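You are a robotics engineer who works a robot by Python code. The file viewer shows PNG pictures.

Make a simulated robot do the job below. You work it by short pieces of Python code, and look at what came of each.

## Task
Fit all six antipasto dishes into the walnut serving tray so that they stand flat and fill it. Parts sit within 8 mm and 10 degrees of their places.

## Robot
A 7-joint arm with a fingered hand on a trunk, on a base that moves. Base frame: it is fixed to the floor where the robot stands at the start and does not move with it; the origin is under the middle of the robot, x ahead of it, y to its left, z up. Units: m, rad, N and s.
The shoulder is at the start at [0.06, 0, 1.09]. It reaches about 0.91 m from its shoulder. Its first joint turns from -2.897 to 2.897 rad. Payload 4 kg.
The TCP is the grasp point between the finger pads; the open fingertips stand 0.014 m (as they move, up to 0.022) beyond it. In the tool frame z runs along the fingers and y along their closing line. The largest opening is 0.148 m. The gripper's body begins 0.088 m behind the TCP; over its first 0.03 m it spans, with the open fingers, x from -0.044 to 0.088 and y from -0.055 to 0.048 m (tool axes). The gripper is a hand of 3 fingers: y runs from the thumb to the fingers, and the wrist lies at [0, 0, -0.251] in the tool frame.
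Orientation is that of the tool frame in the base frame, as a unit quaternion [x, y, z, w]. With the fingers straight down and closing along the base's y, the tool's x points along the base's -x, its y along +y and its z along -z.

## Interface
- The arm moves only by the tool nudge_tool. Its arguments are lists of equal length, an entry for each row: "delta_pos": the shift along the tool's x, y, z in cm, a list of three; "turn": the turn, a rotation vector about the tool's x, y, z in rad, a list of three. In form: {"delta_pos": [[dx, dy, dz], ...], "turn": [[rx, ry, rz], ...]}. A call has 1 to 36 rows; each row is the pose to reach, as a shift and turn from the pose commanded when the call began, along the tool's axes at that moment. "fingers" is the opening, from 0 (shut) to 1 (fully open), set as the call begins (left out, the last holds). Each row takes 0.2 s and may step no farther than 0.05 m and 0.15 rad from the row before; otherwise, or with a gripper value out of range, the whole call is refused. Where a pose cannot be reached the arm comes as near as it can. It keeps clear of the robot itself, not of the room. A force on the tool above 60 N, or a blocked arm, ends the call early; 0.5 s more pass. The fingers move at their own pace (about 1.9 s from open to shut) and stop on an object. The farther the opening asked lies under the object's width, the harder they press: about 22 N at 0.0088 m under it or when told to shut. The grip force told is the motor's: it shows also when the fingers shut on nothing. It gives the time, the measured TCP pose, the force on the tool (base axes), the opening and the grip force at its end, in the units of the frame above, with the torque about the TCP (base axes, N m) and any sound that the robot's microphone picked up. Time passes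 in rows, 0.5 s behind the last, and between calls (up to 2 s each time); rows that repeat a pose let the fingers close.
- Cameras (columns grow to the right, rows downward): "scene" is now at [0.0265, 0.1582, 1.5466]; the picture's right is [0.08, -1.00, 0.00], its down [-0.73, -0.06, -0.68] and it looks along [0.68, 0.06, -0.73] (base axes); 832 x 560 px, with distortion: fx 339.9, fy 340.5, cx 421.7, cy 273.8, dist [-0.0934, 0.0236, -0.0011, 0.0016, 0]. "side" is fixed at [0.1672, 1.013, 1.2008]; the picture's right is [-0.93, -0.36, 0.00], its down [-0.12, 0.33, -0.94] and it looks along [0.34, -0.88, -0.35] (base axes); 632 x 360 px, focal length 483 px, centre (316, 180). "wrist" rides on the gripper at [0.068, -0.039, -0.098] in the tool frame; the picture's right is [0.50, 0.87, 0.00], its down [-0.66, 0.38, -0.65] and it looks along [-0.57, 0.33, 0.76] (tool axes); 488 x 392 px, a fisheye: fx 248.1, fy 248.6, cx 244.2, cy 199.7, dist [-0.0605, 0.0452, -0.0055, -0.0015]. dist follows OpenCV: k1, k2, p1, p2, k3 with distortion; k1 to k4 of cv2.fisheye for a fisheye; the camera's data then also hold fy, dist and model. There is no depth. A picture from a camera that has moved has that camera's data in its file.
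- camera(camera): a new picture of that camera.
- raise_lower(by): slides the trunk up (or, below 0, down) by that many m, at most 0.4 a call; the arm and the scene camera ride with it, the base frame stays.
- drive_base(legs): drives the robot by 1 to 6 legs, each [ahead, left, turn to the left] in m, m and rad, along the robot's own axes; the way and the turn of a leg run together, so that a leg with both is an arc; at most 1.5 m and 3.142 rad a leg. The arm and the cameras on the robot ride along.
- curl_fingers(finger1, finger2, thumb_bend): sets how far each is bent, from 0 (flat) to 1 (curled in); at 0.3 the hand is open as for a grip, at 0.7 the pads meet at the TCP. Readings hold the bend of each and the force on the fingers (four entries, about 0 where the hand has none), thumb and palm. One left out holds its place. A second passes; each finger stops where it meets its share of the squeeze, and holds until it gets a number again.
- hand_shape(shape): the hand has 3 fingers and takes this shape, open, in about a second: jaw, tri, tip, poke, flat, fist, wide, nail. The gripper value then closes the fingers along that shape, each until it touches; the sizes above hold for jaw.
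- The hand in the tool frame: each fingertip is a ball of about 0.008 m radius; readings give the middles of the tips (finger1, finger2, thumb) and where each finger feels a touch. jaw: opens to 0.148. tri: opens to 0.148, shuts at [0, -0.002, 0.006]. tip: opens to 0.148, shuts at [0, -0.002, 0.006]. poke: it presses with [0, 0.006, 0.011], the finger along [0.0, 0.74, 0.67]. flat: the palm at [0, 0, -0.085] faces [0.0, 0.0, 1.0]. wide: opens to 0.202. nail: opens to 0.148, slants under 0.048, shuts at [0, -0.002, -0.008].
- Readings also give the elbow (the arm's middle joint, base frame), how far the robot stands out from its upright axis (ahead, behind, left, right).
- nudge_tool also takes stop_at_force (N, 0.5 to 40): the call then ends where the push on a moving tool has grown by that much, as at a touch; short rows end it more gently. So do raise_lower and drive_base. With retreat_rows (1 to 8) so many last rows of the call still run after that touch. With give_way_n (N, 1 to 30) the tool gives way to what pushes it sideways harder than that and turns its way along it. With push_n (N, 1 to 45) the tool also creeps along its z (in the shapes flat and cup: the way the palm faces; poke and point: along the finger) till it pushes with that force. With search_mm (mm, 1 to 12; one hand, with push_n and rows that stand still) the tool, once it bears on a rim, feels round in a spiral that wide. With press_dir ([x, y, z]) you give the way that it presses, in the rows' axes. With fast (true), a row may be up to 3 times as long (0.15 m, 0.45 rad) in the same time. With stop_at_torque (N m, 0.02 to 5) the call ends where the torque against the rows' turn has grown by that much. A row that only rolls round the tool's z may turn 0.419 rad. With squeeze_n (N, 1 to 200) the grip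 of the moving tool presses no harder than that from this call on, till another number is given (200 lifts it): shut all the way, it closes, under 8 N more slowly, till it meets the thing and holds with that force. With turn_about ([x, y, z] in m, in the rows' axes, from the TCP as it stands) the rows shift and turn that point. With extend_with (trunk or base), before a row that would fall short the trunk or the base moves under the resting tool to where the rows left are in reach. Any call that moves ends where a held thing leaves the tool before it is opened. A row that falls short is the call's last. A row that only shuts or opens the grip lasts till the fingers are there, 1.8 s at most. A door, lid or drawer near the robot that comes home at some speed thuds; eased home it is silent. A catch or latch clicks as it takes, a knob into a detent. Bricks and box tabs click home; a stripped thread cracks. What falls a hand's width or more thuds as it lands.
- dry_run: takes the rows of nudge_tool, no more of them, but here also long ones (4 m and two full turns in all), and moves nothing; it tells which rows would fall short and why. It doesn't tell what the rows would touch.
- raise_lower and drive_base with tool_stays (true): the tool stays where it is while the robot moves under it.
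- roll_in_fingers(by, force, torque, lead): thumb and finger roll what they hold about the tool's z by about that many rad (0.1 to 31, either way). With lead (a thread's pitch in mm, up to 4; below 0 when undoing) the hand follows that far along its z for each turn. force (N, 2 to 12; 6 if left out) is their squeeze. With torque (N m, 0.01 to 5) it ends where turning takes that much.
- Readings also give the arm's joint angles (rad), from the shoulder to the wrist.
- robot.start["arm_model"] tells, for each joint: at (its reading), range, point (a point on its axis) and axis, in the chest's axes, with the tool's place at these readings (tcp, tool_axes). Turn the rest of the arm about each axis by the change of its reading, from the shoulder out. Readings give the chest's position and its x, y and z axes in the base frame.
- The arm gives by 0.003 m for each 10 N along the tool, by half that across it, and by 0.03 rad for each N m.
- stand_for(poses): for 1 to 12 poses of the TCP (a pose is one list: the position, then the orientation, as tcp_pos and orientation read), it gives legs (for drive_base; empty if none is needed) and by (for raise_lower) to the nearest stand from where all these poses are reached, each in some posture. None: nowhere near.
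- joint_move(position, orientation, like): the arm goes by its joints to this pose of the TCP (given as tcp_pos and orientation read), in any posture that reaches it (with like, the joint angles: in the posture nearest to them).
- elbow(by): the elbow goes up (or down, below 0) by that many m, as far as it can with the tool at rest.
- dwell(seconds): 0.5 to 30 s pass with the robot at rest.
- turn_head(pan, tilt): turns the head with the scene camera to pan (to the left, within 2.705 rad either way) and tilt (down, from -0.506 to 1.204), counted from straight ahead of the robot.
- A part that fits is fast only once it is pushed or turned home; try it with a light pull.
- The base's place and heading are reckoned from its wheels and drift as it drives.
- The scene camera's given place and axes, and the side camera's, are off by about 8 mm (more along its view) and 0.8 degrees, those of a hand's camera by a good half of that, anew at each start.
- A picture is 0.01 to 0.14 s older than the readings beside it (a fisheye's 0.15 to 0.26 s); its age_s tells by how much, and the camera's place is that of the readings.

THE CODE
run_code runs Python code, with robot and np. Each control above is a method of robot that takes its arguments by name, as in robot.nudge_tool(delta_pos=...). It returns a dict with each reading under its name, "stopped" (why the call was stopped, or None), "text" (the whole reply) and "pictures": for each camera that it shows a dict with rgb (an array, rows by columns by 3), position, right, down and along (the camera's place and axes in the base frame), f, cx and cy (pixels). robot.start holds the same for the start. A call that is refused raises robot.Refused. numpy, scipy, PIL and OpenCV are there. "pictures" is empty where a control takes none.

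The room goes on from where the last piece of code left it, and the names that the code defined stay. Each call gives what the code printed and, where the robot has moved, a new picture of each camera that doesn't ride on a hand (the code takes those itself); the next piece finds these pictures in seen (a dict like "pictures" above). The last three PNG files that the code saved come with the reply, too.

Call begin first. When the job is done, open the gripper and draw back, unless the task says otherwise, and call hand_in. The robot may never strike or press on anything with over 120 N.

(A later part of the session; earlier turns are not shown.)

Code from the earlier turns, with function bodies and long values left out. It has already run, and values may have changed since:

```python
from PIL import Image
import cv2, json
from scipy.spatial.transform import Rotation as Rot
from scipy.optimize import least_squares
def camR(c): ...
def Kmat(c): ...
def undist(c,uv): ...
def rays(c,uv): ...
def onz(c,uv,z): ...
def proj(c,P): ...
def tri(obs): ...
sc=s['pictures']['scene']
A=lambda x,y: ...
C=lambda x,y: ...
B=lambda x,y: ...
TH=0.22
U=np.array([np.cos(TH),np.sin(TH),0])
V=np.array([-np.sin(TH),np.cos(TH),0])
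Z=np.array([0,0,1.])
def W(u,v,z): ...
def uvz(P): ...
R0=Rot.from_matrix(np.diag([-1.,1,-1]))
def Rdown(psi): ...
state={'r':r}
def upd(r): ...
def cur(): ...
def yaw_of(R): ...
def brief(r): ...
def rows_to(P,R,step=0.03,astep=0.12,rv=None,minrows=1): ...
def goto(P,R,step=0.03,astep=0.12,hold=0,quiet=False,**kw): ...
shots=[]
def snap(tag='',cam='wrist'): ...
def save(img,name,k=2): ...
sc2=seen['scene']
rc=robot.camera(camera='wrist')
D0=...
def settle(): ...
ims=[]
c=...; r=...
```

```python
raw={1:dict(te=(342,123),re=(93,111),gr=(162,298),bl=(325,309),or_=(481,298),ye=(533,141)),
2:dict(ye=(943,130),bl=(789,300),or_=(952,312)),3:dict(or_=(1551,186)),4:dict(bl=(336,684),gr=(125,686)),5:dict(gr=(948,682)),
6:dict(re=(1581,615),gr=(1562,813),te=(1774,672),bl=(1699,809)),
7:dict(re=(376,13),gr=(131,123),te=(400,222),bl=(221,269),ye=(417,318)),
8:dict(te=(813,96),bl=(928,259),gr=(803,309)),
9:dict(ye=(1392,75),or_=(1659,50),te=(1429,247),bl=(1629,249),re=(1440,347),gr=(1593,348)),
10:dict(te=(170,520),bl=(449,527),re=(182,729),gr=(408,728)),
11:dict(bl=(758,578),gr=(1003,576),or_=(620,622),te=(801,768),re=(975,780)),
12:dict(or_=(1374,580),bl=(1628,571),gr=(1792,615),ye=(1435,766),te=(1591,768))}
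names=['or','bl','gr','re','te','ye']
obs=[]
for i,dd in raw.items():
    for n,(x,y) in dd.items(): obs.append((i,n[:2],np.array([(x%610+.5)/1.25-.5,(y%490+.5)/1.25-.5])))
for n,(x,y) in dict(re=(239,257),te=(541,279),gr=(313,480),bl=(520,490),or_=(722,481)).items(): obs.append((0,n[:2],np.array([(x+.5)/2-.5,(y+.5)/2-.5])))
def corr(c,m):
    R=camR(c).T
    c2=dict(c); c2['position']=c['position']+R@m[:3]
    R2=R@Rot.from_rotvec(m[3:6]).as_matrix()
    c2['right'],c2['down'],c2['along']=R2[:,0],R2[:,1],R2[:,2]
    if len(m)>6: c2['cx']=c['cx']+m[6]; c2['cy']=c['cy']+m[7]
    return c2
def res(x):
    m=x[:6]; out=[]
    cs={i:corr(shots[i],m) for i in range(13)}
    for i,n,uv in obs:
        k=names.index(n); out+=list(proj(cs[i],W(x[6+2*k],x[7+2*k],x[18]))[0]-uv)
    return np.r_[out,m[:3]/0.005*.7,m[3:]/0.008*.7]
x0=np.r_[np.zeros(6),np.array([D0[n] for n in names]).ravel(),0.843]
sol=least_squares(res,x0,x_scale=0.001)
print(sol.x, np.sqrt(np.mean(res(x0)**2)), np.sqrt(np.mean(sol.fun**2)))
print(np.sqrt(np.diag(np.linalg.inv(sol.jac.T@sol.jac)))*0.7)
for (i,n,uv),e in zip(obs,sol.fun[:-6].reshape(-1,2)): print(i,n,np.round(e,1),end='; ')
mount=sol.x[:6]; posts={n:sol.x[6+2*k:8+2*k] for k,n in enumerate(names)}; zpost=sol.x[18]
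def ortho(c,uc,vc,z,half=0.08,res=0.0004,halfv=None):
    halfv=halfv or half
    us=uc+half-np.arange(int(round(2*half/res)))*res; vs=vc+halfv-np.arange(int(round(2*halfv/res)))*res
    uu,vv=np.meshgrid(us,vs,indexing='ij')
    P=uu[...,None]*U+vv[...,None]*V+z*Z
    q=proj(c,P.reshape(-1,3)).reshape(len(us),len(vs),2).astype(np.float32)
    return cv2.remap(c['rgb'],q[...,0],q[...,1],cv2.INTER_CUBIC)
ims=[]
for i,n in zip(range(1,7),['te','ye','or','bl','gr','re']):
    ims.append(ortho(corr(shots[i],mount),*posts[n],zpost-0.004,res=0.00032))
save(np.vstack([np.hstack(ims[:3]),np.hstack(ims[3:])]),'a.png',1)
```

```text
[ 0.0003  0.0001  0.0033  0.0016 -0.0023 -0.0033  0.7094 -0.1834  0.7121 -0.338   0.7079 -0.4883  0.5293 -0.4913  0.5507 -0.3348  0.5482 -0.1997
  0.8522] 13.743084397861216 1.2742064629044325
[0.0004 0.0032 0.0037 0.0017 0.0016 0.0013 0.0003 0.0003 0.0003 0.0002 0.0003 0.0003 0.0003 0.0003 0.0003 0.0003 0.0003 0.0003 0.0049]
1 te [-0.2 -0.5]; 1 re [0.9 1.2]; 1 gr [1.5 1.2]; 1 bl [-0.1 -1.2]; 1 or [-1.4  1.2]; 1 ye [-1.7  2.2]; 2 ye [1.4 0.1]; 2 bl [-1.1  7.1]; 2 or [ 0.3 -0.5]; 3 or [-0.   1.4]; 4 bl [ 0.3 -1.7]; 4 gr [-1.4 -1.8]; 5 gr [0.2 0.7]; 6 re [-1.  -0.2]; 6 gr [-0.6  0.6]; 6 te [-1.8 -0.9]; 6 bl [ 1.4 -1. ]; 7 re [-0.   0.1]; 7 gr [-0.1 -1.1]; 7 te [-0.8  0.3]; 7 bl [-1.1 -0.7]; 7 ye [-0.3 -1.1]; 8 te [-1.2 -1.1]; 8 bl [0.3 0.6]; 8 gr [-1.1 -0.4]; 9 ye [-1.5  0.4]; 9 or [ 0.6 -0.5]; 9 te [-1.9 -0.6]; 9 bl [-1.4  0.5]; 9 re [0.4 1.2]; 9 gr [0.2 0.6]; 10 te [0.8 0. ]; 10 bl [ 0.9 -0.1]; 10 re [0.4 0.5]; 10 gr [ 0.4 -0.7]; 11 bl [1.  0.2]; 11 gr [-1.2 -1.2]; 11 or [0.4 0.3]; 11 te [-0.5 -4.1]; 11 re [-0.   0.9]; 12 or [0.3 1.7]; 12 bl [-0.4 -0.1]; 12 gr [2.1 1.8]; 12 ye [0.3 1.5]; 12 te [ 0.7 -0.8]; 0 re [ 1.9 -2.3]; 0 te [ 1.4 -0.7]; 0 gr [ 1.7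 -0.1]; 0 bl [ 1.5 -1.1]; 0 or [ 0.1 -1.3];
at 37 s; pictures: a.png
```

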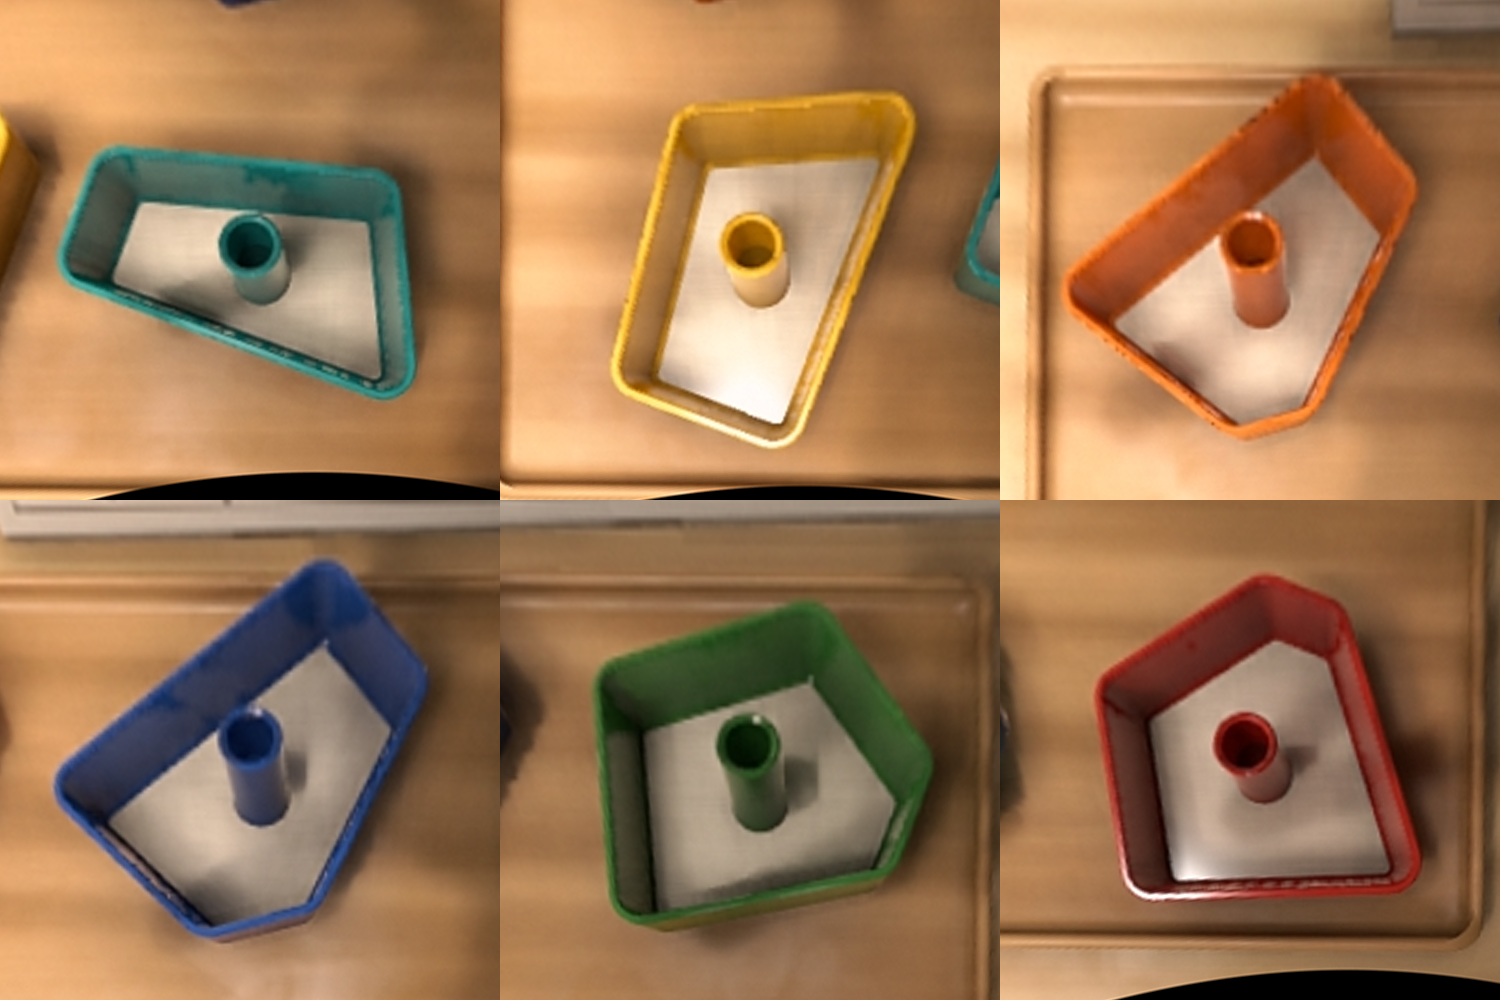

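```python
from scipy.ndimage import map_coordinates, gaussian_filter1d
pv={'te':[(97,143),(399,171),(419,407),(50,277)],'ye':[(676,104),(924,88),(796,455),(606,389)],
'or':[(1322,63),(1422,187),(1316,418),(1240,442),(1053,287)],'bl':[(330,548),(433,680),(318,918),(208,942),(45,787)],
'gr':[(815,597),(937,760),(895,882),(614,930),(592,667)],'re':[(1264,570),(1345,605),(1428,892),(1126,901),(1092,684)]}
def area(p): return 0.5*np.sum(p[:,0]*np.roll(p[:,1],-1)-p[:,1]*np.roll(p[:,0],-1))
poly={}
for n,l in pv.items():
    a=np.array(l,float)%500
    p=np.c_[(250-a[:,1]),(250-a[:,0])]*0.00032+posts[n]
    if area(p)<0: p=p[::-1]
    poly[n]=p
def lines_of(p):
    d=np.roll(p,-1,0)-p; L=np.linalg.norm(d,axis=1); t=d/L[:,None]; nn=np.c_[t[:,1],-t[:,0]]
    return t,nn,L
def offset(p,o):
    t,nn,L=lines_of(p); o=np.broadcast_to(o,len(p)); c=np.sum(nn*p,1)+o
    return np.array([np.linalg.solve(np.array([nn[i-1],nn[i]]),[c[i-1],c[i]]) for i in range(len(p))])
def W2(p,z):
    p=np.asarray(p); return p[...,0:1]*U+p[...,1:2]*V+np.asarray(z)[...,None]*Z if np.ndim(z) else p[...,0:1]*U+p[...,1:2]*V+z*Z
# mask of the open fingers and the black border
fm=np.zeros((392,488),np.uint8)
for pts in [[(183,195),(225,215),(222,270),(195,330),(190,440),(205,500),(265,700),(300,784),(110,784),(95,700),(60,460),(58,370),(105,320),(110,250),(145,205)],
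            [(795,195),(850,225),(868,265),(890,335),(925,375),(920,500),(865,720),(865,784),(690,784),(725,690),(795,440),(800,360),(775,290),(753,235),(765,205)],
            [(488,527),(522,545),(538,784),(440,784),(455,545)]]:
    cv2.fillPoly(fm,[np.array(pts,np.int32)//2],1)
black=(np.max([c['rgb'].max(2) for c in shots[:13]],0)<25).astype(np.uint8)
black=cv2.dilate(black,np.ones((7,7),np.uint8)); black[:2]=1;black[-2:]=1;black[:,:2]=1;black[:,-2:]=1
FM=(fm|black)>0
def samp(img,q):
    q=q.astype(np.float32); return cv2.remap(img.astype(np.float32),q[...,0],q[...,1],cv2.INTER_LINEAR,borderMode=cv2.BORDER_CONSTANT)
def isdish(col,n):
    col=np.asarray(col,np.float32).reshape(-1,1,3)/255
    h,s_,v_=cv2.cvtColor(col,cv2.COLOR_RGB2HSV)[:,0].T
    if n=='te': return (h>140)&(h<200)&(s_>0.35)
    if n=='gr': return (h>70)&(h<135)&(s_>0.35)
    if n=='bl': return (h>205)&(h<260)&(s_>0.3)
    if n=='re': return ((h>345)|(h<12))&(s_>0.55)
    if n=='or': return (h>12)&(h<30)&(s_>0.66)
    if n=='ye': return (h>35)&(h<56)&(s_>0.62)
def find_edge(c,P,N,n,rng=0.003,mask=FM,white=False):
    # P: points (k,3); N: directions from the dish colour to the other side
    ss=np.linspace(-rng,rng,31)
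    Q=P[:,None,:]+ss[None,:,None]*N[:,None,:]
    q=proj(c,Q.reshape(-1,3)).reshape(len(P),31,2)
    col=samp(c['rgb'],q)
    qi=np.round(q).astype(int); H,Wd=c['rgb'].shape[:2]
    inb=(qi[...,0]>=0)&(qi[...,0]<Wd)&(qi[...,1]>=0)&(qi[...,1]<H)
    bad=~inb
    if mask is not None: bad|=mask[np.clip(qi[...,1],0,H-1),np.clip(qi[...,0],0,Wd-1)]
    out=[]
    for k in range(len(P)):
        if bad[k].any(): continue
        if np.linalg.norm(q[k,0]-q[k,-1])<3.5: continue
        a=col[k,3:11].mean(0); b=col[k,-5:].mean(0)
        if not isdish(a,n)[0] or isdish(b,n)[0]: continue
        if white and (b.max()-b.min())/b.max()>0.4: continue
        d=b-a
        if np.linalg.norm(d)<25: continue
        f=col[k]@d/(d@d); g=gaussian_filter1d(f,1.5,order=1,mode='nearest')
        j=np.argmax(g[3:-3])+3
        if g[j]<g[j-1] or g[j]<g[j+1]: continue
        den=g[j-1]-2*g[j]+g[j+1]
        jj=j+(0.5*(g[j-1]-g[j+1])/den if den<0 else 0)
        out.append((k,np.array([np.interp(jj,np.arange(31),q[k,:,0]),np.interp(jj,np.arange(31),q[k,:,1])])))
    return out
def rim_obs(c,p,z,n,rng=0.003,mask=FM,marg=0.011):
    t,nn,L=lines_of(p); cp=uvz(c['position']); o=[]
    for e in range(len(p)):
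        if (cp[:2]-p[e])@nn[e]>0.03*(cp[2]-z): continue
        sarr=np.arange(min(marg,L[e]*.3),L[e]-min(marg,L[e]*.3),0.002)
        P=W2(p[e]+sarr[:,None]*t[e],z); N=np.tile(W2(nn[e],0),(len(P),1))
        o+=[(e,q) for k,q in find_edge(c,P,N,n,rng,mask)]
    return o
zr=zpost-0.004
def collect(mount,poly,zr,rng):
    E={}
    for i in range(13):
        c=corr(shots[i],mount)
        for n in names:
            o=rim_obs(c,poly[n],zr,n,rng)
            if len(o)>3: E[i,n]=(np.array([a for a,b in o]),np.array([b for a,b in o]))
    return E
nv=[len(poly[n]) for n in names]; iv=np.r_[0,np.cumsum(nv)]
def unpack(x): return x[:6],x[6],{n:x[7+2*iv[k]:7+2*iv[k+1]].reshape(-1,2) for k,n in enumerate(names)},x[7+2*iv[-1]:].reshape(13,6)
def res2(x,E):
    m,z,pl,dv=unpack(x); out=[]
    cs={i:corr(corr(shots[i],m),dv[i]) for i in range(13)}
    for (i,n),(e,q) in E.items():
        P=uvz(onz(cs[i],q,z)); t,nn,L=lines_of(pl[n])
        dist=np.linalg.norm(P-uvz(cs[i]['position']),axis=1)
        out.append(np.sum((P[:,:2]-pl[n][e])*nn[e],1)/(dist/248))
    return np.r_[np.concatenate(out),m[:3]/0.003,m[3:]/0.008,(dv[:,:3]/0.0003).ravel(),(dv[:,3:]/0.001).ravel()]
x=np.r_[mount,zr,np.concatenate([poly[n].ravel() for n in names]),np.zeros(78)]
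for it,rng in enumerate([0.004,0.003]):
    m,z,pl,dv=unpack(x); E=collect(m,pl,z,rng)
    sol=least_squares(res2,x,args=(E,),loss='soft_l1',f_scale=0.5,x_scale=0.001,max_nfev=15); x=sol.x
    print(len(sol.fun),np.median(np.abs(sol.fun)),x[:7])
m,zr,pl,dv=unpack(x); print(dv*1000)
for n in names:
    p=pl[n]; t,nn,L=lines_of(p)
    ang=180-np.degrees(np.arccos(np.sum(t*np.roll(t,1,0),1)))
    print(n,'L',np.round(L*1000,1),'ang',np.round(ang,1),'area',round(area(p)*1e4,1), [sum((E[k][0]==e).sum() for k in E if k[1]==n) for e in range(len(p))])
ims=[]
for i,n in zip(range(1,7),['te','ye','or','bl','gr','re']):
    im=ortho(corr(corr(shots[i],m),dv[i]),*posts[n],zr,res=0.00032).copy()
    q=(250-(pl[n]-posts[n])[:,::-1]/0.00032)
    cv2.polylines(im,[np.round(q*16).astype(np.int32)],True,(255,255,255),1,cv2.LINE_AA,4)
    for j,a in enumerate(q): cv2.putText(im,str(j),(int(a[0]),int(a[1])),0,0.7,(0,0,0),2)
    ims.append(im)
save(np.vstack([np.hstack(ims[:3]),np.hstack(ims[3:])]),'a.png',1)
```

```text
1877 0.2718537464675985 [ 0.0004  0.0015  0.0025  0.0004 -0.0016 -0.0023  0.8469]
2270 0.24403728383894485 [ 0.0009  0.0023  0.0013  0.0002 -0.0015 -0.0024  0.8463]
[[ 0.2182 -0.0606  0.1907  0.0358  2.5204  2.1234]
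 [-0.0024  0.5303 -0.0335 -0.2738 -0.5755  0.1733]
 [ 0.2476 -0.0191  0.7697  0.0635  3.3862 -1.0229]
 [-0.073  -0.0949 -0.01    0.2527 -0.0959 -0.2656]
 [ 0.1612 -0.5971  0.1578  0.393   0.0285  0.3412]
 [-0.2108  0.0402 -0.1234 -0.0029 -0.4828 -0.2131]
 [-0.1458  0.2657 -0.0631 -1.7982  0.4837  0.0605]
 [-0.7666 -0.0438  0.0402 -0.0268 -0.1606 -1.8444]
 [-0.08   -0.3149 -0.0281  0.3088 -0.3552 -0.0771]
 [-0.0381  0.1231 -0.2726 -0.02    0.1299 -0.2945]
 [ 0.0634 -0.0793 -0.1239  3.3799  0.1211  0.5574]
 [ 0.094   0.0401  0.2942 -1.0671 -3.6111  0.2131]
 [ 0.0617  0.1726 -0.1044 -0.1715  0.1347  0.1023]]
or L [86.4 26.6 82.4 51.3 68.4] ang [111.7  81.2 142.  114.9  90.2] area 60.0 [np.int64(0), np.int64(0), np.int64(32), np.int64(53), np.int64(90)]
bl L [ 79.1  39.5  83.7  54.3 122.9] ang [ 83.  113.9 138.  114.9  90.3] area 90.1 [np.int64(83), np.int64(0), np.int64(64), np.int64(82), np.int64(241)]
gr L [89.2 97.4 36.4 65.2 78.3] ang [101.9  80.1 124.2 124.  109.8] area 88.1 [np.int64(132), np.int64(14), np.int64(35), np.int64(73), np.int64(154)]
re L [76.1 98.8 99.6 29.  64.5] ang [113.7  96.4  75.5 127.9 126.4] area 87.2 [np.int64(58), np.int64(87), np.int64(108), np.int64(42), np.int64(71)]
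te L [130.   80.4  99.8  46.9] ang [ 90.6  64.9 100.1 104.4] area 70.0 [np.int64(214), np.int64(81), np.int64(152), np.int64(52)]
ye L [ 64.2 131.9  82.   92.1] ang [102.   84.6  65.3 108.2] area 78.0 [np.int64(9), np.int64(95), np.int64(121), np.int64(43)]
at 37 s; pictures: a.png
```

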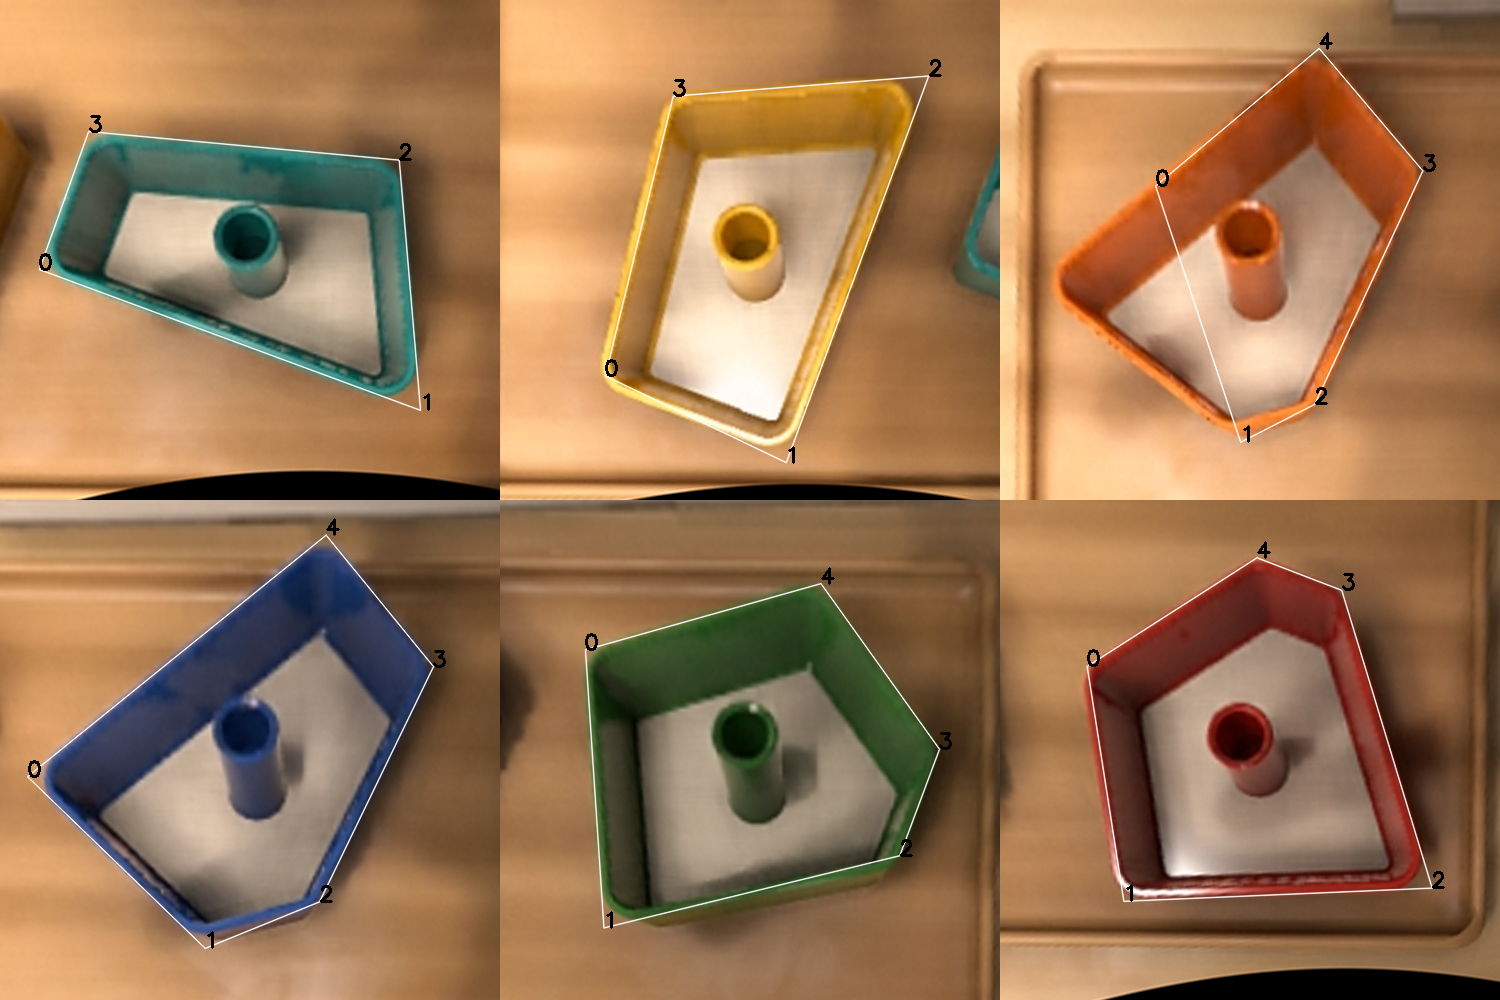

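```python
def floor_obs(c,p,zr,zf,of,ow,n,post,rng=0.003,mask=FM):
    cp=uvz(c['position']); o=[]
    pf=offset(p,-of); pw=offset(p,-ow); t,nn,L=lines_of(p)
    for e in range(len(p)):
        # where does the inner rim fall on the floor, seen from the camera
        dc=(cp[:2]-p[e])@nn[e]
        sh=dc+(-ow-dc)*(cp[2]-zf)/(cp[2]-zr)
        if sh>-of+0.0015: pp,z,kind=pf,zf,0
        elif sh<-of-0.0015: pp,z,kind=pw,zr,1
        else: continue
        Le=np.linalg.norm(pp[(e+1)%len(p)]-pp[e])
        sarr=np.arange(0.004+kind*0.002,Le-0.004-kind*0.002,0.002)
        if len(sarr)==0: continue
        P=W2(pp[e]+sarr[:,None]*t[e],z); N=np.tile(W2(-nn[e],0),(len(P),1))
        o+=[(e,q,kind) for k,q in find_edge(c,P,N,n,rng,mask,white=True)]
    return o
def post_obs(c,post,zf,zp,rp,n,rng=0.003,mask=FM):
    cp=uvz(c['position']); d=cp[:2]-post; a0=np.arctan2(d[1],d[0]); o=[]
    if np.linalg.norm(d)<0.03: return o
    for kind,z,aa in [(2,zf,a0+np.linspace(-1.3,1.3,13)),(3,zp,a0+np.pi+np.linspace(-1.4,1.4,13))]:
        N=np.c_[np.cos(aa),np.sin(aa)]
        o+=[(0,q,kind) for k,q in find_edge(c,W2(post+rp*N,z),W2(N,0),n,rng,mask,white=True)]
    # the flanks
    for sg in (-1,1):
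        N=np.array([np.cos(a0+sg*np.pi/2),np.sin(a0+sg*np.pi/2)]); zz=np.linspace(zf+0.003,zp-0.003,8)
        o+=[(0,q,4) for k,q in find_edge(c,W2(np.tile(post+rp*N,(8,1)),zz),np.tile(W2(N,0),(8,1)),n,rng,mask,white=True)]
    return o
def all_obs(c,p,post,G,n,rng=0.003,mask=FM):
    zr,zf,of,ow,zp,rp=G
    o=[(e,q,-1) for e,q in rim_obs(c,p,zr,n,rng,mask)]+floor_obs(c,p,zr,zf,of,ow,n,post,rng,mask)+post_obs(c,post,zf,zp,rp,n,rng,mask)
    if len(o)<4: return None
    q=np.array([a[1] for a in o]); nrm=undist(c,q); d=np.c_[nrm,np.ones(len(q))]; d/=np.linalg.norm(d,axis=1,keepdims=True)
    return np.array([a[0] for a in o]),q,np.array([a[2] for a in o]),d
def edge_res(c,O,p,post,G):
    zr,zf,of,ow,zp,rp=G; e,q,kind,dc=O
    d=uvz(dc@camR(c)); cp=uvz(c['position'])
    z=np.choose(kind+1,[zr,zf,zr,zf,zp,zp]); off=np.choose(kind+1,[0,of,ow,0,0,0])
    s_=(z-cp[2])/d[:,2]; P=cp[:2]+d[:,:2]*s_[:,None]
    t,nn,L=lines_of(p)
    r=np.sum((P-p[e])*nn[e],1)+off
    r=np.where(kind>=2,np.linalg.norm(P-post,axis=1)-rp,r)
    dh=d[:,:2]/np.linalg.norm(d[:,:2],axis=1,keepdims=True)
    r=np.where(kind==4,np.abs(dh[:,0]*(post[1]-cp[1])-dh[:,1]*(post[0]-cp[0]))-rp,r)
    return r/(s_/c['f'])
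def unpack(x): 
    k0=12+2*iv[-1]
    return x[:6],x[6:12],{n:x[12+2*iv[k]:12+2*iv[k+1]].reshape(-1,2) for k,n in enumerate(names)},dict(zip(names,x[k0:k0+12].reshape(6,2))),x[k0+12:].reshape(13,6)
pl['or']=poly['or']+np.array([0.003,0.001])
def res3(x,E):
    m,G,pl,po,dv=unpack(x)
    cs={i:corr(corr(shots[i],m),dv[i]) for i in range(13)}
    out=[edge_res(cs[i],O,pl[n],po[n],G) for (i,n),O in E.items()]
    return np.r_[np.concatenate(out),m[:3]/0.003,m[3:]/0.008,(dv[:,:3]/0.0003).ravel(),(dv[:,3:]/0.001).ravel(),(x[12:12+2*iv[-1]+12]-xin[12:12+2*iv[-1]+12])/0.01]
xin=np.r_[m,zr,zr-0.034,0.0075,0.003,zr+0.005,0.010,np.concatenate([pl[n].ravel() for n in names]),np.array([posts[n] for n in names]).ravel(),dv.ravel()]
x=xin.copy()
for it,rng in enumerate([0.004,0.003,0.0025]):
    m,G,pl,po,dv=unpack(x); E={}
    for i in range(13):
        c=corr(corr(shots[i],m),dv[i])
        for n in names:
            O=all_obs(c,pl[n],po[n],G,n,rng)
            if O is not None: E[i,n]=O
    sol=least_squares(res3,x,args=(E,),loss='soft_l1',f_scale=0.5,x_scale=0.001,max_nfev=12); x=sol.x
    print(len(sol.fun),np.median(np.abs(sol.fun)),x[:12], np.bincount(np.concatenate([O[2] for O in E.values()])+1))
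m,G,pl,po,dv=unpack(x); print(dv*1000)
def centroid(p):
    q=np.roll(p,-1,0); cr=p[:,0]*q[:,1]-p[:,1]*q[:,0]; return ((p+q)*cr[:,None]).sum(0)/(3*cr.sum())
for n in names:
    p=pl[n]; t,nn,L=lines_of(p)
    ang=180-np.degrees(np.arccos(np.sum(t*np.roll(t,1,0),1)))
    print(n,'L',np.round(L*1000,1),'ang',np.round(ang,1),'area',round(area(p)*1e4,1),'post',po[n],po[n]-centroid(p),'wall dist',np.round(np.sum((p-po[n])*nn,1)*1000,1))
ims=[]
for i,n in zip(range(1,7),['te','ye','or','bl','gr','re']):
    im=ortho(corr(corr(shots[i],m),dv[i]),*po[n],G[0],res=0.00032).copy()
    q=(250-(pl[n]-po[n])[:,::-1]/0.00032)
    cv2.polylines(im,[np.round(q*16).astype(np.int32)],True,(255,255,255),1,cv2.LINE_AA,4)
    for j,a in enumerate(q): cv2.putText(im,str(j),(int(a[0]),int(a[1])),0,0.7,(0,0,0),2)
    ims.append(im)
save(np.vstack([np.hstack(ims[:3]),np.hstack(ims[3:])]),'a.png',1)
```

```text
6188 0.2870248348012465 [ 0.0007  0.0022  0.0011  0.0007 -0.0004 -0.0028  0.8455  0.8152  0.0078  0.0025  0.8556  0.0097] [3499  650 1238   54  242  353]
6577 0.26729279920412746 [ 0.0004  0.0023  0.0015  0.0021 -0.0007 -0.0011  0.8449  0.8168  0.008   0.0027  0.8555  0.0098] [3181 1245 1220  147  260  372]
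6175 0.230663308456266 [ 0.0002  0.0025  0.0018  0.0022  0.0007 -0.0013  0.8449  0.8175  0.0081  0.0029  0.8562  0.0099] [2723 1623 1001  180  236  260]
[[ 0.0927 -0.0783 -0.0703  0.4381  4.7382 -0.352 ]
 [-0.4381  0.7702 -0.621  -0.1693  2.0888  0.8263]
 [ 0.0767  0.0755  1.3655 -0.5283  2.4015 -0.1842]
 [ 0.0587  0.0328  0.3098 -0.2234 -0.5968  0.5373]
 [ 0.0602 -0.0564 -0.5756  4.7265  0.6706 -0.1979]
 [-0.0618 -0.0802  0.0661  0.1727 -1.3418 -0.2544]
 [ 0.0091  0.273  -0.2983  0.0199 -0.4887  0.3447]
 [-1.0606  0.0067  0.2096 -0.4694 -0.6304  1.471 ]
 [-0.4005 -0.2929 -0.3007  0.1141 -0.3662  0.1322]
 [-0.0187  0.153  -0.1595  0.1244 -0.0575 -0.3141]
 [ 0.2704 -0.4773  0.1327  1.7817  0.1775 -0.0906]
 [ 0.0226 -0.3657  0.5267 -0.1533 -2.8156 -0.0205]
 [ 0.1099  0.2547  0.0342 -1.5093  0.6914 -1.0535]]
or L [ 75.4  29.7  83.4  53.4 116.2] ang [ 80.9 124.4 130.9 115.1  88.8] area 79.9 post [ 0.7087 -0.1835] [-0.0014  0.0009] wall dist [49.2 52.7 39.1 59.6 36.8]
bl L [ 74.3  40.8  85.8  55.1 123.8] ang [ 83.1 121.8 130.4 114.6  90.1] area 90.7 post [ 0.7117 -0.3378] [-0.0008 -0.0003] wall dist [55.6 53.4 41.1 63.2 39. ]
gr L [88.4 95.5 40.3 66.3 78.9] ang [102.   83.  121.7 124.  109.3] area 90.4 post [ 0.7067 -0.4877] [ 0.0004 -0.0001] wall dist [50.1 44.3 56.9 51.2 47.2]
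re L [75.  99.9 99.7 29.9 66.9] ang [113.1  97.8  75.2 129.1 124.8] area 89.0 post [ 0.5303 -0.4901] [0.0006 0.001 ] wall dist [47.8 47.5 44.1 58.  49.7]
te L [131.4  81.3 100.6  47.6] ang [ 90.7  64.7 100.3 104.3] area 71.5 post [ 0.5521 -0.3347] [0.001  0.0002] wall dist [30.5 50.4 32.4 61.6]
ye L [ 64.1 133.   82.2  93.1] ang [103.1  83.8  65.8 107.3] area 78.9 post [ 0.5501 -0.1997] [0.0003 0.0024] wall dist [57.2 35.1 50.9 35. ]
at 37 s; pictures: a.png
```

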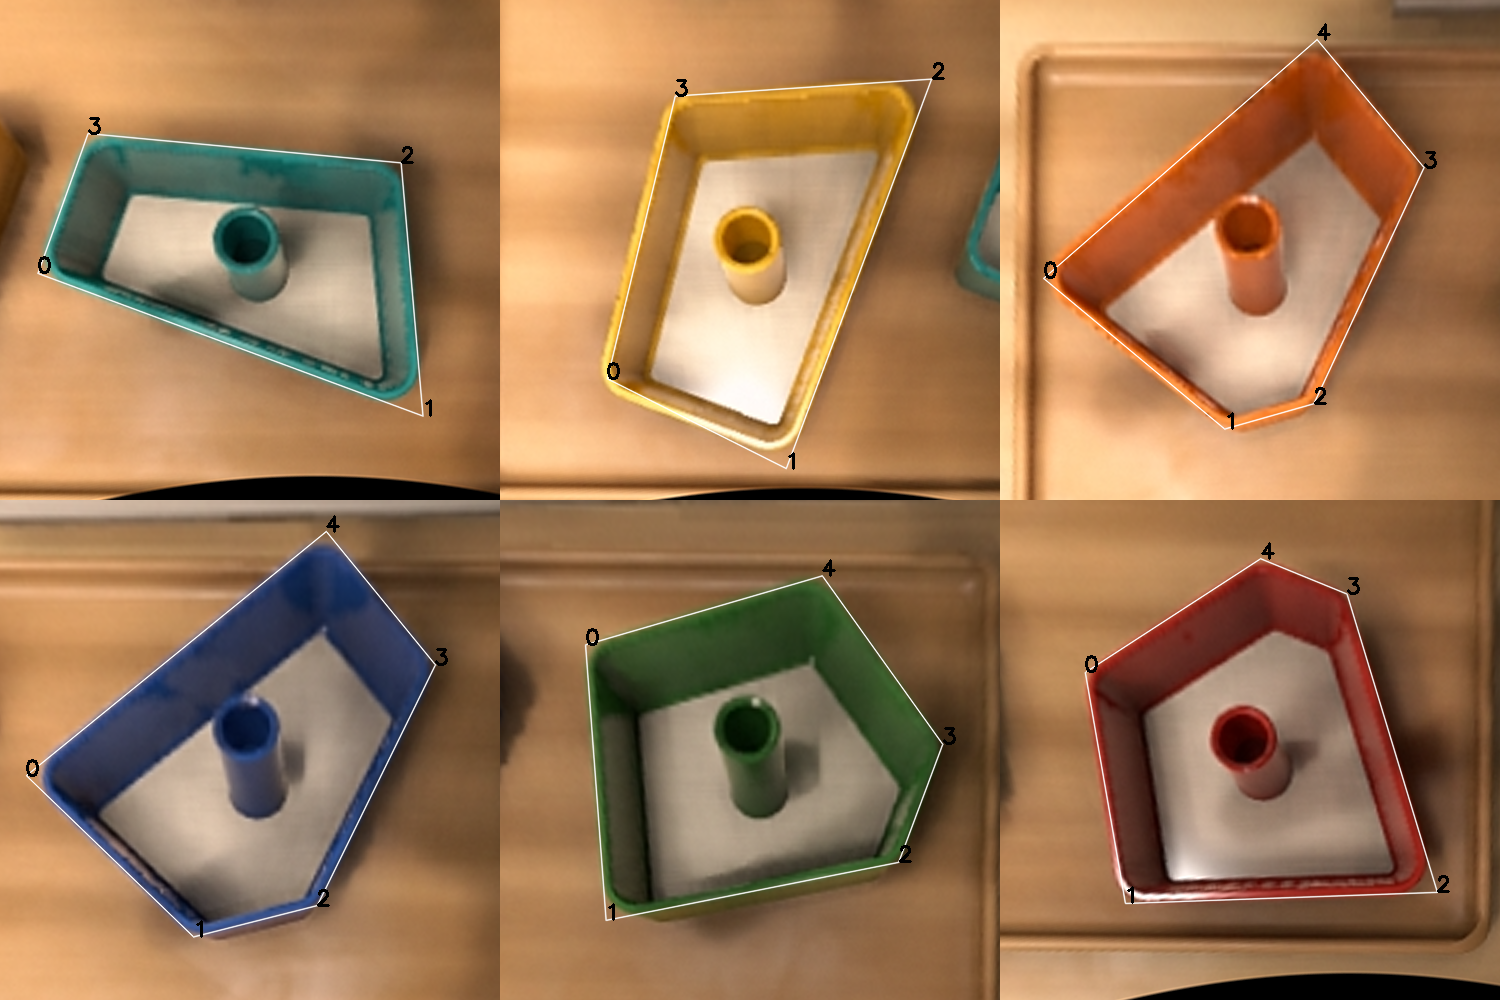

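```python
pl['ye']=poly['ye']+np.array([0.003,0.0015]); pl['ye']=offset(pl['ye'],0.0005)
xin=np.r_[m,G,np.concatenate([pl[n].ravel() for n in names]),np.array([po[n] for n in names]).ravel(),dv.ravel()]
x=xin.copy()
for it,rng in enumerate([0.0035,0.003]):
    m,G,pl,po,dv=unpack(x); E={}
    for i in range(13):
        c=corr(corr(shots[i],m),dv[i])
        for n in names:
            O=all_obs(c,pl[n],po[n],G,n,rng)
            if O is not None: E[i,n]=O
    sol=least_squares(res3,x,args=(E,),loss='cauchy',f_scale=0.5,x_scale=0.001,max_nfev=12); x=sol.x
    print(len(sol.fun),np.median(np.abs(sol.fun)),x[:12], np.bincount(np.concatenate([O[2] for O in E.values()])+1))
m,G,pl,po,dv=unpack(x)
for n in names:
    p=pl[n]; t,nn,L=lines_of(p)
    ang=180-np.degrees(np.arccos(np.sum(t*np.roll(t,1,0),1)))
    print(n,'L',np.round(L*1000,1),'ang',np.round(ang,1),'area',round(area(p)*1e4,1),'post',po[n],po[n]-centroid(p),'wall dist',np.round(np.sum((p-po[n])*nn,1)*1000,1))
ims=[]
for i,n in zip(range(1,7),['te','ye','or','bl','gr','re']):
    im=ortho(corr(corr(shots[i],m),dv[i]),*po[n],G[0],res=0.00032).copy()
    q=(250-(pl[n]-po[n])[:,::-1]/0.00032)
    cv2.polylines(im,[np.round(q*16).astype(np.int32)],True,(255,255,255),1,cv2.LINE_AA,4)
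    ims.append(im)
save(np.vstack([np.hstack(ims[:3]),np.hstack(ims[3:])]),'a.png',1)
r=goto(W(0.56,-0.33,0.98),Rdown(np.radians(-120)))
r=goto(W(0.54,-0.33,0.98),Rdown(np.radians(-30)))
r=upd(robot.drive_base(legs=[[0.01,0.60,0]])); brief(r); print(r['robot x, y, heading'],r['stands out'])
settle(); c=snap('tray'); save(c['rgb'],'b.png')
```

```text
8216 0.2334037758709695 [ 0.0004  0.0005  0.004   0.0015 -0.0004 -0.0008  0.8421  0.815   0.0082  0.0029  0.8536  0.0099] [3583 2202 1395  261  251  372]
7810 0.21835102526722316 [ 0.0003  0.0008  0.0036  0.0013 -0.0007 -0.0001  0.8427  0.8157  0.0082  0.003   0.8546  0.0099] [3320 2272 1243  249  244  330]
or L [ 77.7  29.9  83.5  53.1 117. ] ang [ 79.2 125.7 129.6 115.4  90. ] area 81.5 post [ 0.7085 -0.1839] [-0.0016 -0.0001] wall dist [49.4 52.7 39.  59.4 38.2]
bl L [ 74.4  40.6  85.6  55.1 123.6] ang [ 83.  121.8 130.5 114.6  90.1] area 90.5 post [ 0.7112 -0.3377] [-0.0008 -0.0004] wall dist [55.4 53.3 41.  63.1 39. ]
gr L [88.1 95.1 40.4 66.4 78.8] ang [102.2  83.2 121.7 123.9 109. ] area 90.2 post [ 0.7058 -0.4869] [0.0001 0.0001] wall dist [49.9 44.1 56.9 51.4 47.4]
re L [ 74.6 101.2  99.6  29.6  67. ] ang [114.1  96.8  75.2 129.2 124.8] area 89.1 post [ 0.5302 -0.4894] [0.0008 0.0007] wall dist [48.4 47.4 44.  57.9 49.6]
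te L [131.2  81.2 100.7  47.3] ang [ 90.8  64.7 100.2 104.2] area 71.3 post [ 0.5518 -0.3343] [0.0007 0.0001] wall dist [30.3 50.3 32.6 61.8]
ye L [ 63.2 129.1  84.9  93.2] ang [100.7  88.1  65.8 105.5] area 78.9 post [ 0.5499 -0.1999] [-0.0009  0.0014] wall dist [56.4 34.5 51.  36.7]
t 40.6 uvz [ 0.5589 -0.3329  0.9807] yaw -119.9 F [0.4, -0.4, 0.5] w 0.1477 gf 0.1 q [-0.5   0.44 -0.65  1.83  0.31  0.98  0.25]  
t 44.0 uvz [ 0.5393 -0.3291  0.9789] yaw -30.4 F [-0.6, 0.7, 0.2] w 0.1477 gf 0.0 q [-0.29  0.34 -0.35  1.9   0.13  0.92 -1.16]  
t 48.2 uvz [0.5469 0.2643 0.979 ] yaw -30.1 F [0.6, -0.1, -0.3] w 0.1477 gf 0.1 q [-0.29  0.34 -0.35  1.9   0.13  0.92 -1.16]  
[0.0042, 0.2704, 0.231] [0.571, 0.338, 0.328, 0.312]
at 49 s; pictures: scene, side, a.png, b.png
```

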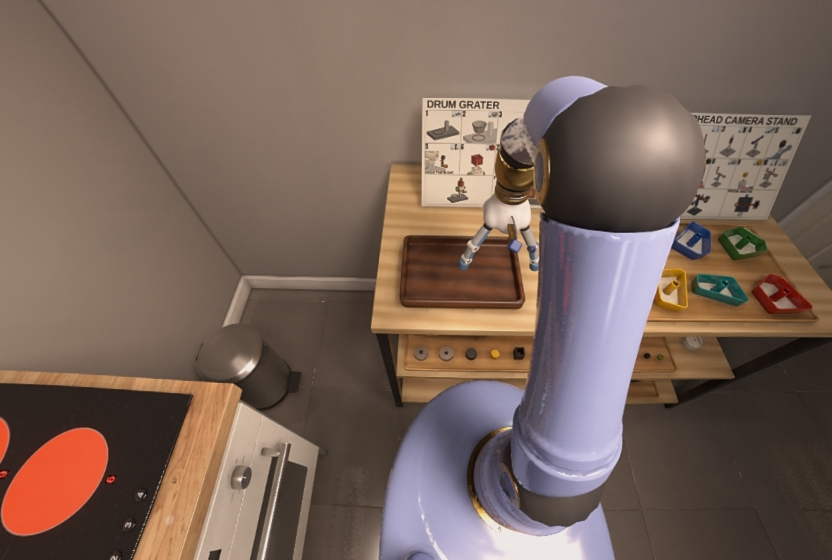

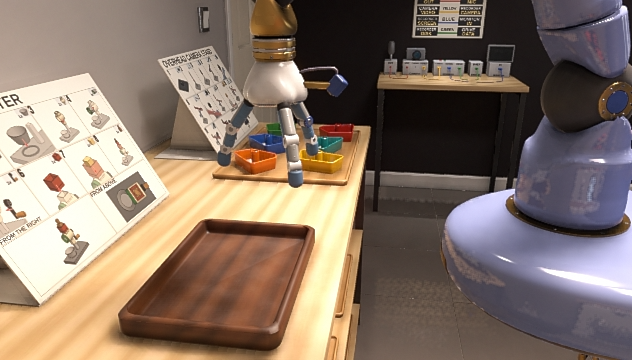

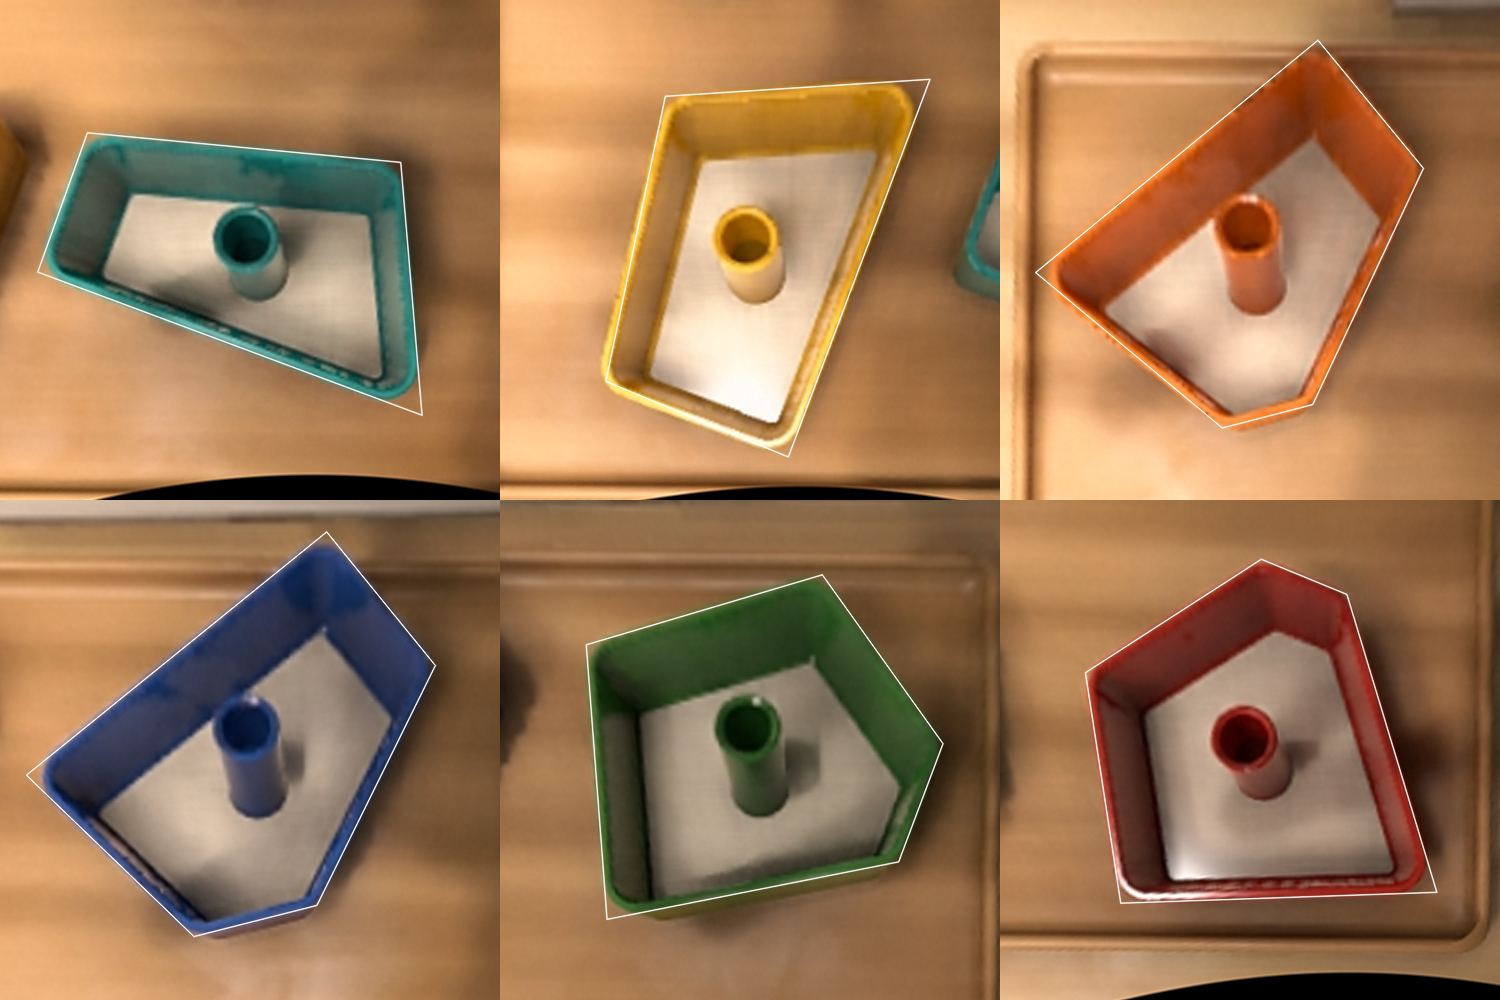

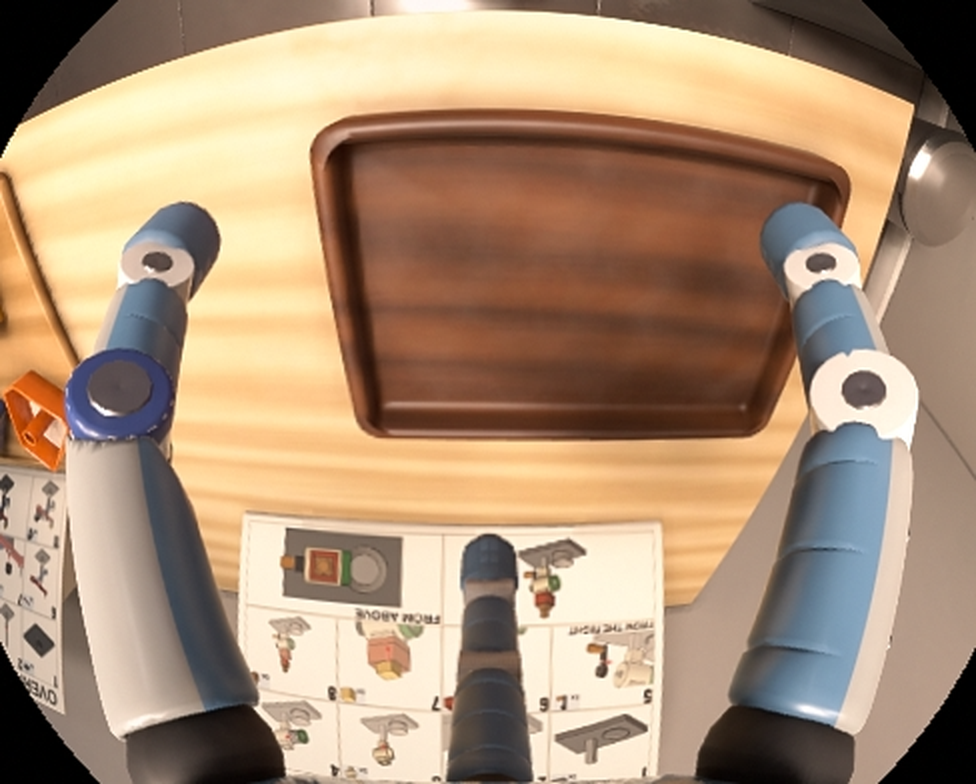

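```python
ims=[]; i0=len(shots)
for (uu,vv,zz,yy) in [(0.61,0.33,0.98,-30),(0.62,0.36,0.93,-30),(0.60,0.33,0.96,45),(0.61,0.28,0.93,-30),(0.60,0.35,0.96,-120),(0.60,0.33,0.96,-210)]:
    r=goto(W(uu,vv,zz),Rdown(np.radians(yy)),hold=1)
    settle()
    c=snap('tray'); ims.append(c['rgb'])
mount=m.copy()
save(np.vstack([np.hstack(ims[:3]),np.hstack(ims[3:])]),'a.png',1.25)
ims=[ortho(corr(shots[i0+k],mount),0.605,0.335,0.826,half=0.125,halfv=0.18,res=0.0004) for k in (0,2,4,5)]
save(np.vstack([np.hstack(ims[:2]),np.hstack(ims[2:])]),'b.png',1)
print(i0)
```

```text
t 50.1 uvz [0.6103 0.3303 0.9802] yaw -30.1 F [-0.2, 0.0, -0.4] w 0.1477 gf 0.1 q [-0.34  0.51 -0.29  1.62  0.16  1.03 -1.04]  
t 52.3 uvz [0.6188 0.3622 0.9308] yaw -30.1 F [-0.9, 0.1, -0.7] w 0.1477 gf 0.0 q [-0.37  0.61 -0.26  1.61  0.18  0.93 -0.99]  
t 55.6 uvz [0.5997 0.3295 0.9601] yaw 45.2 F [-1.2, -0.2, 0.1] w 0.1477 gf 0.1 q [-0.11  0.5   0.02  1.69 -0.01  0.96 -2.21]  
t 58.8 uvz [0.6113 0.2808 0.9303] yaw -30.0 F [0.6, 0.3, -0.4] w 0.1477 gf 0.1 q [-0.22  0.58 -0.27  1.69  0.19  0.9  -1.17]  
t 62.7 uvz [0.5991 0.3488 0.9582] yaw -119.9 F [0.4, -0.4, -0.1] w 0.1477 gf 0.1 q [-0.63  0.59 -0.64  1.68  0.4   1.    0.39]  
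t 66.4 uvz [0.6007 0.3311 0.9599] yaw -210.6 F [-0.2, 0.4, -0.7] w 0.1477 gf 0.0 q [-0.82  0.73 -1.    1.68  0.67  1.12  1.73]  
14
at 67 s; pictures: scene, side, a.png, b.png
```

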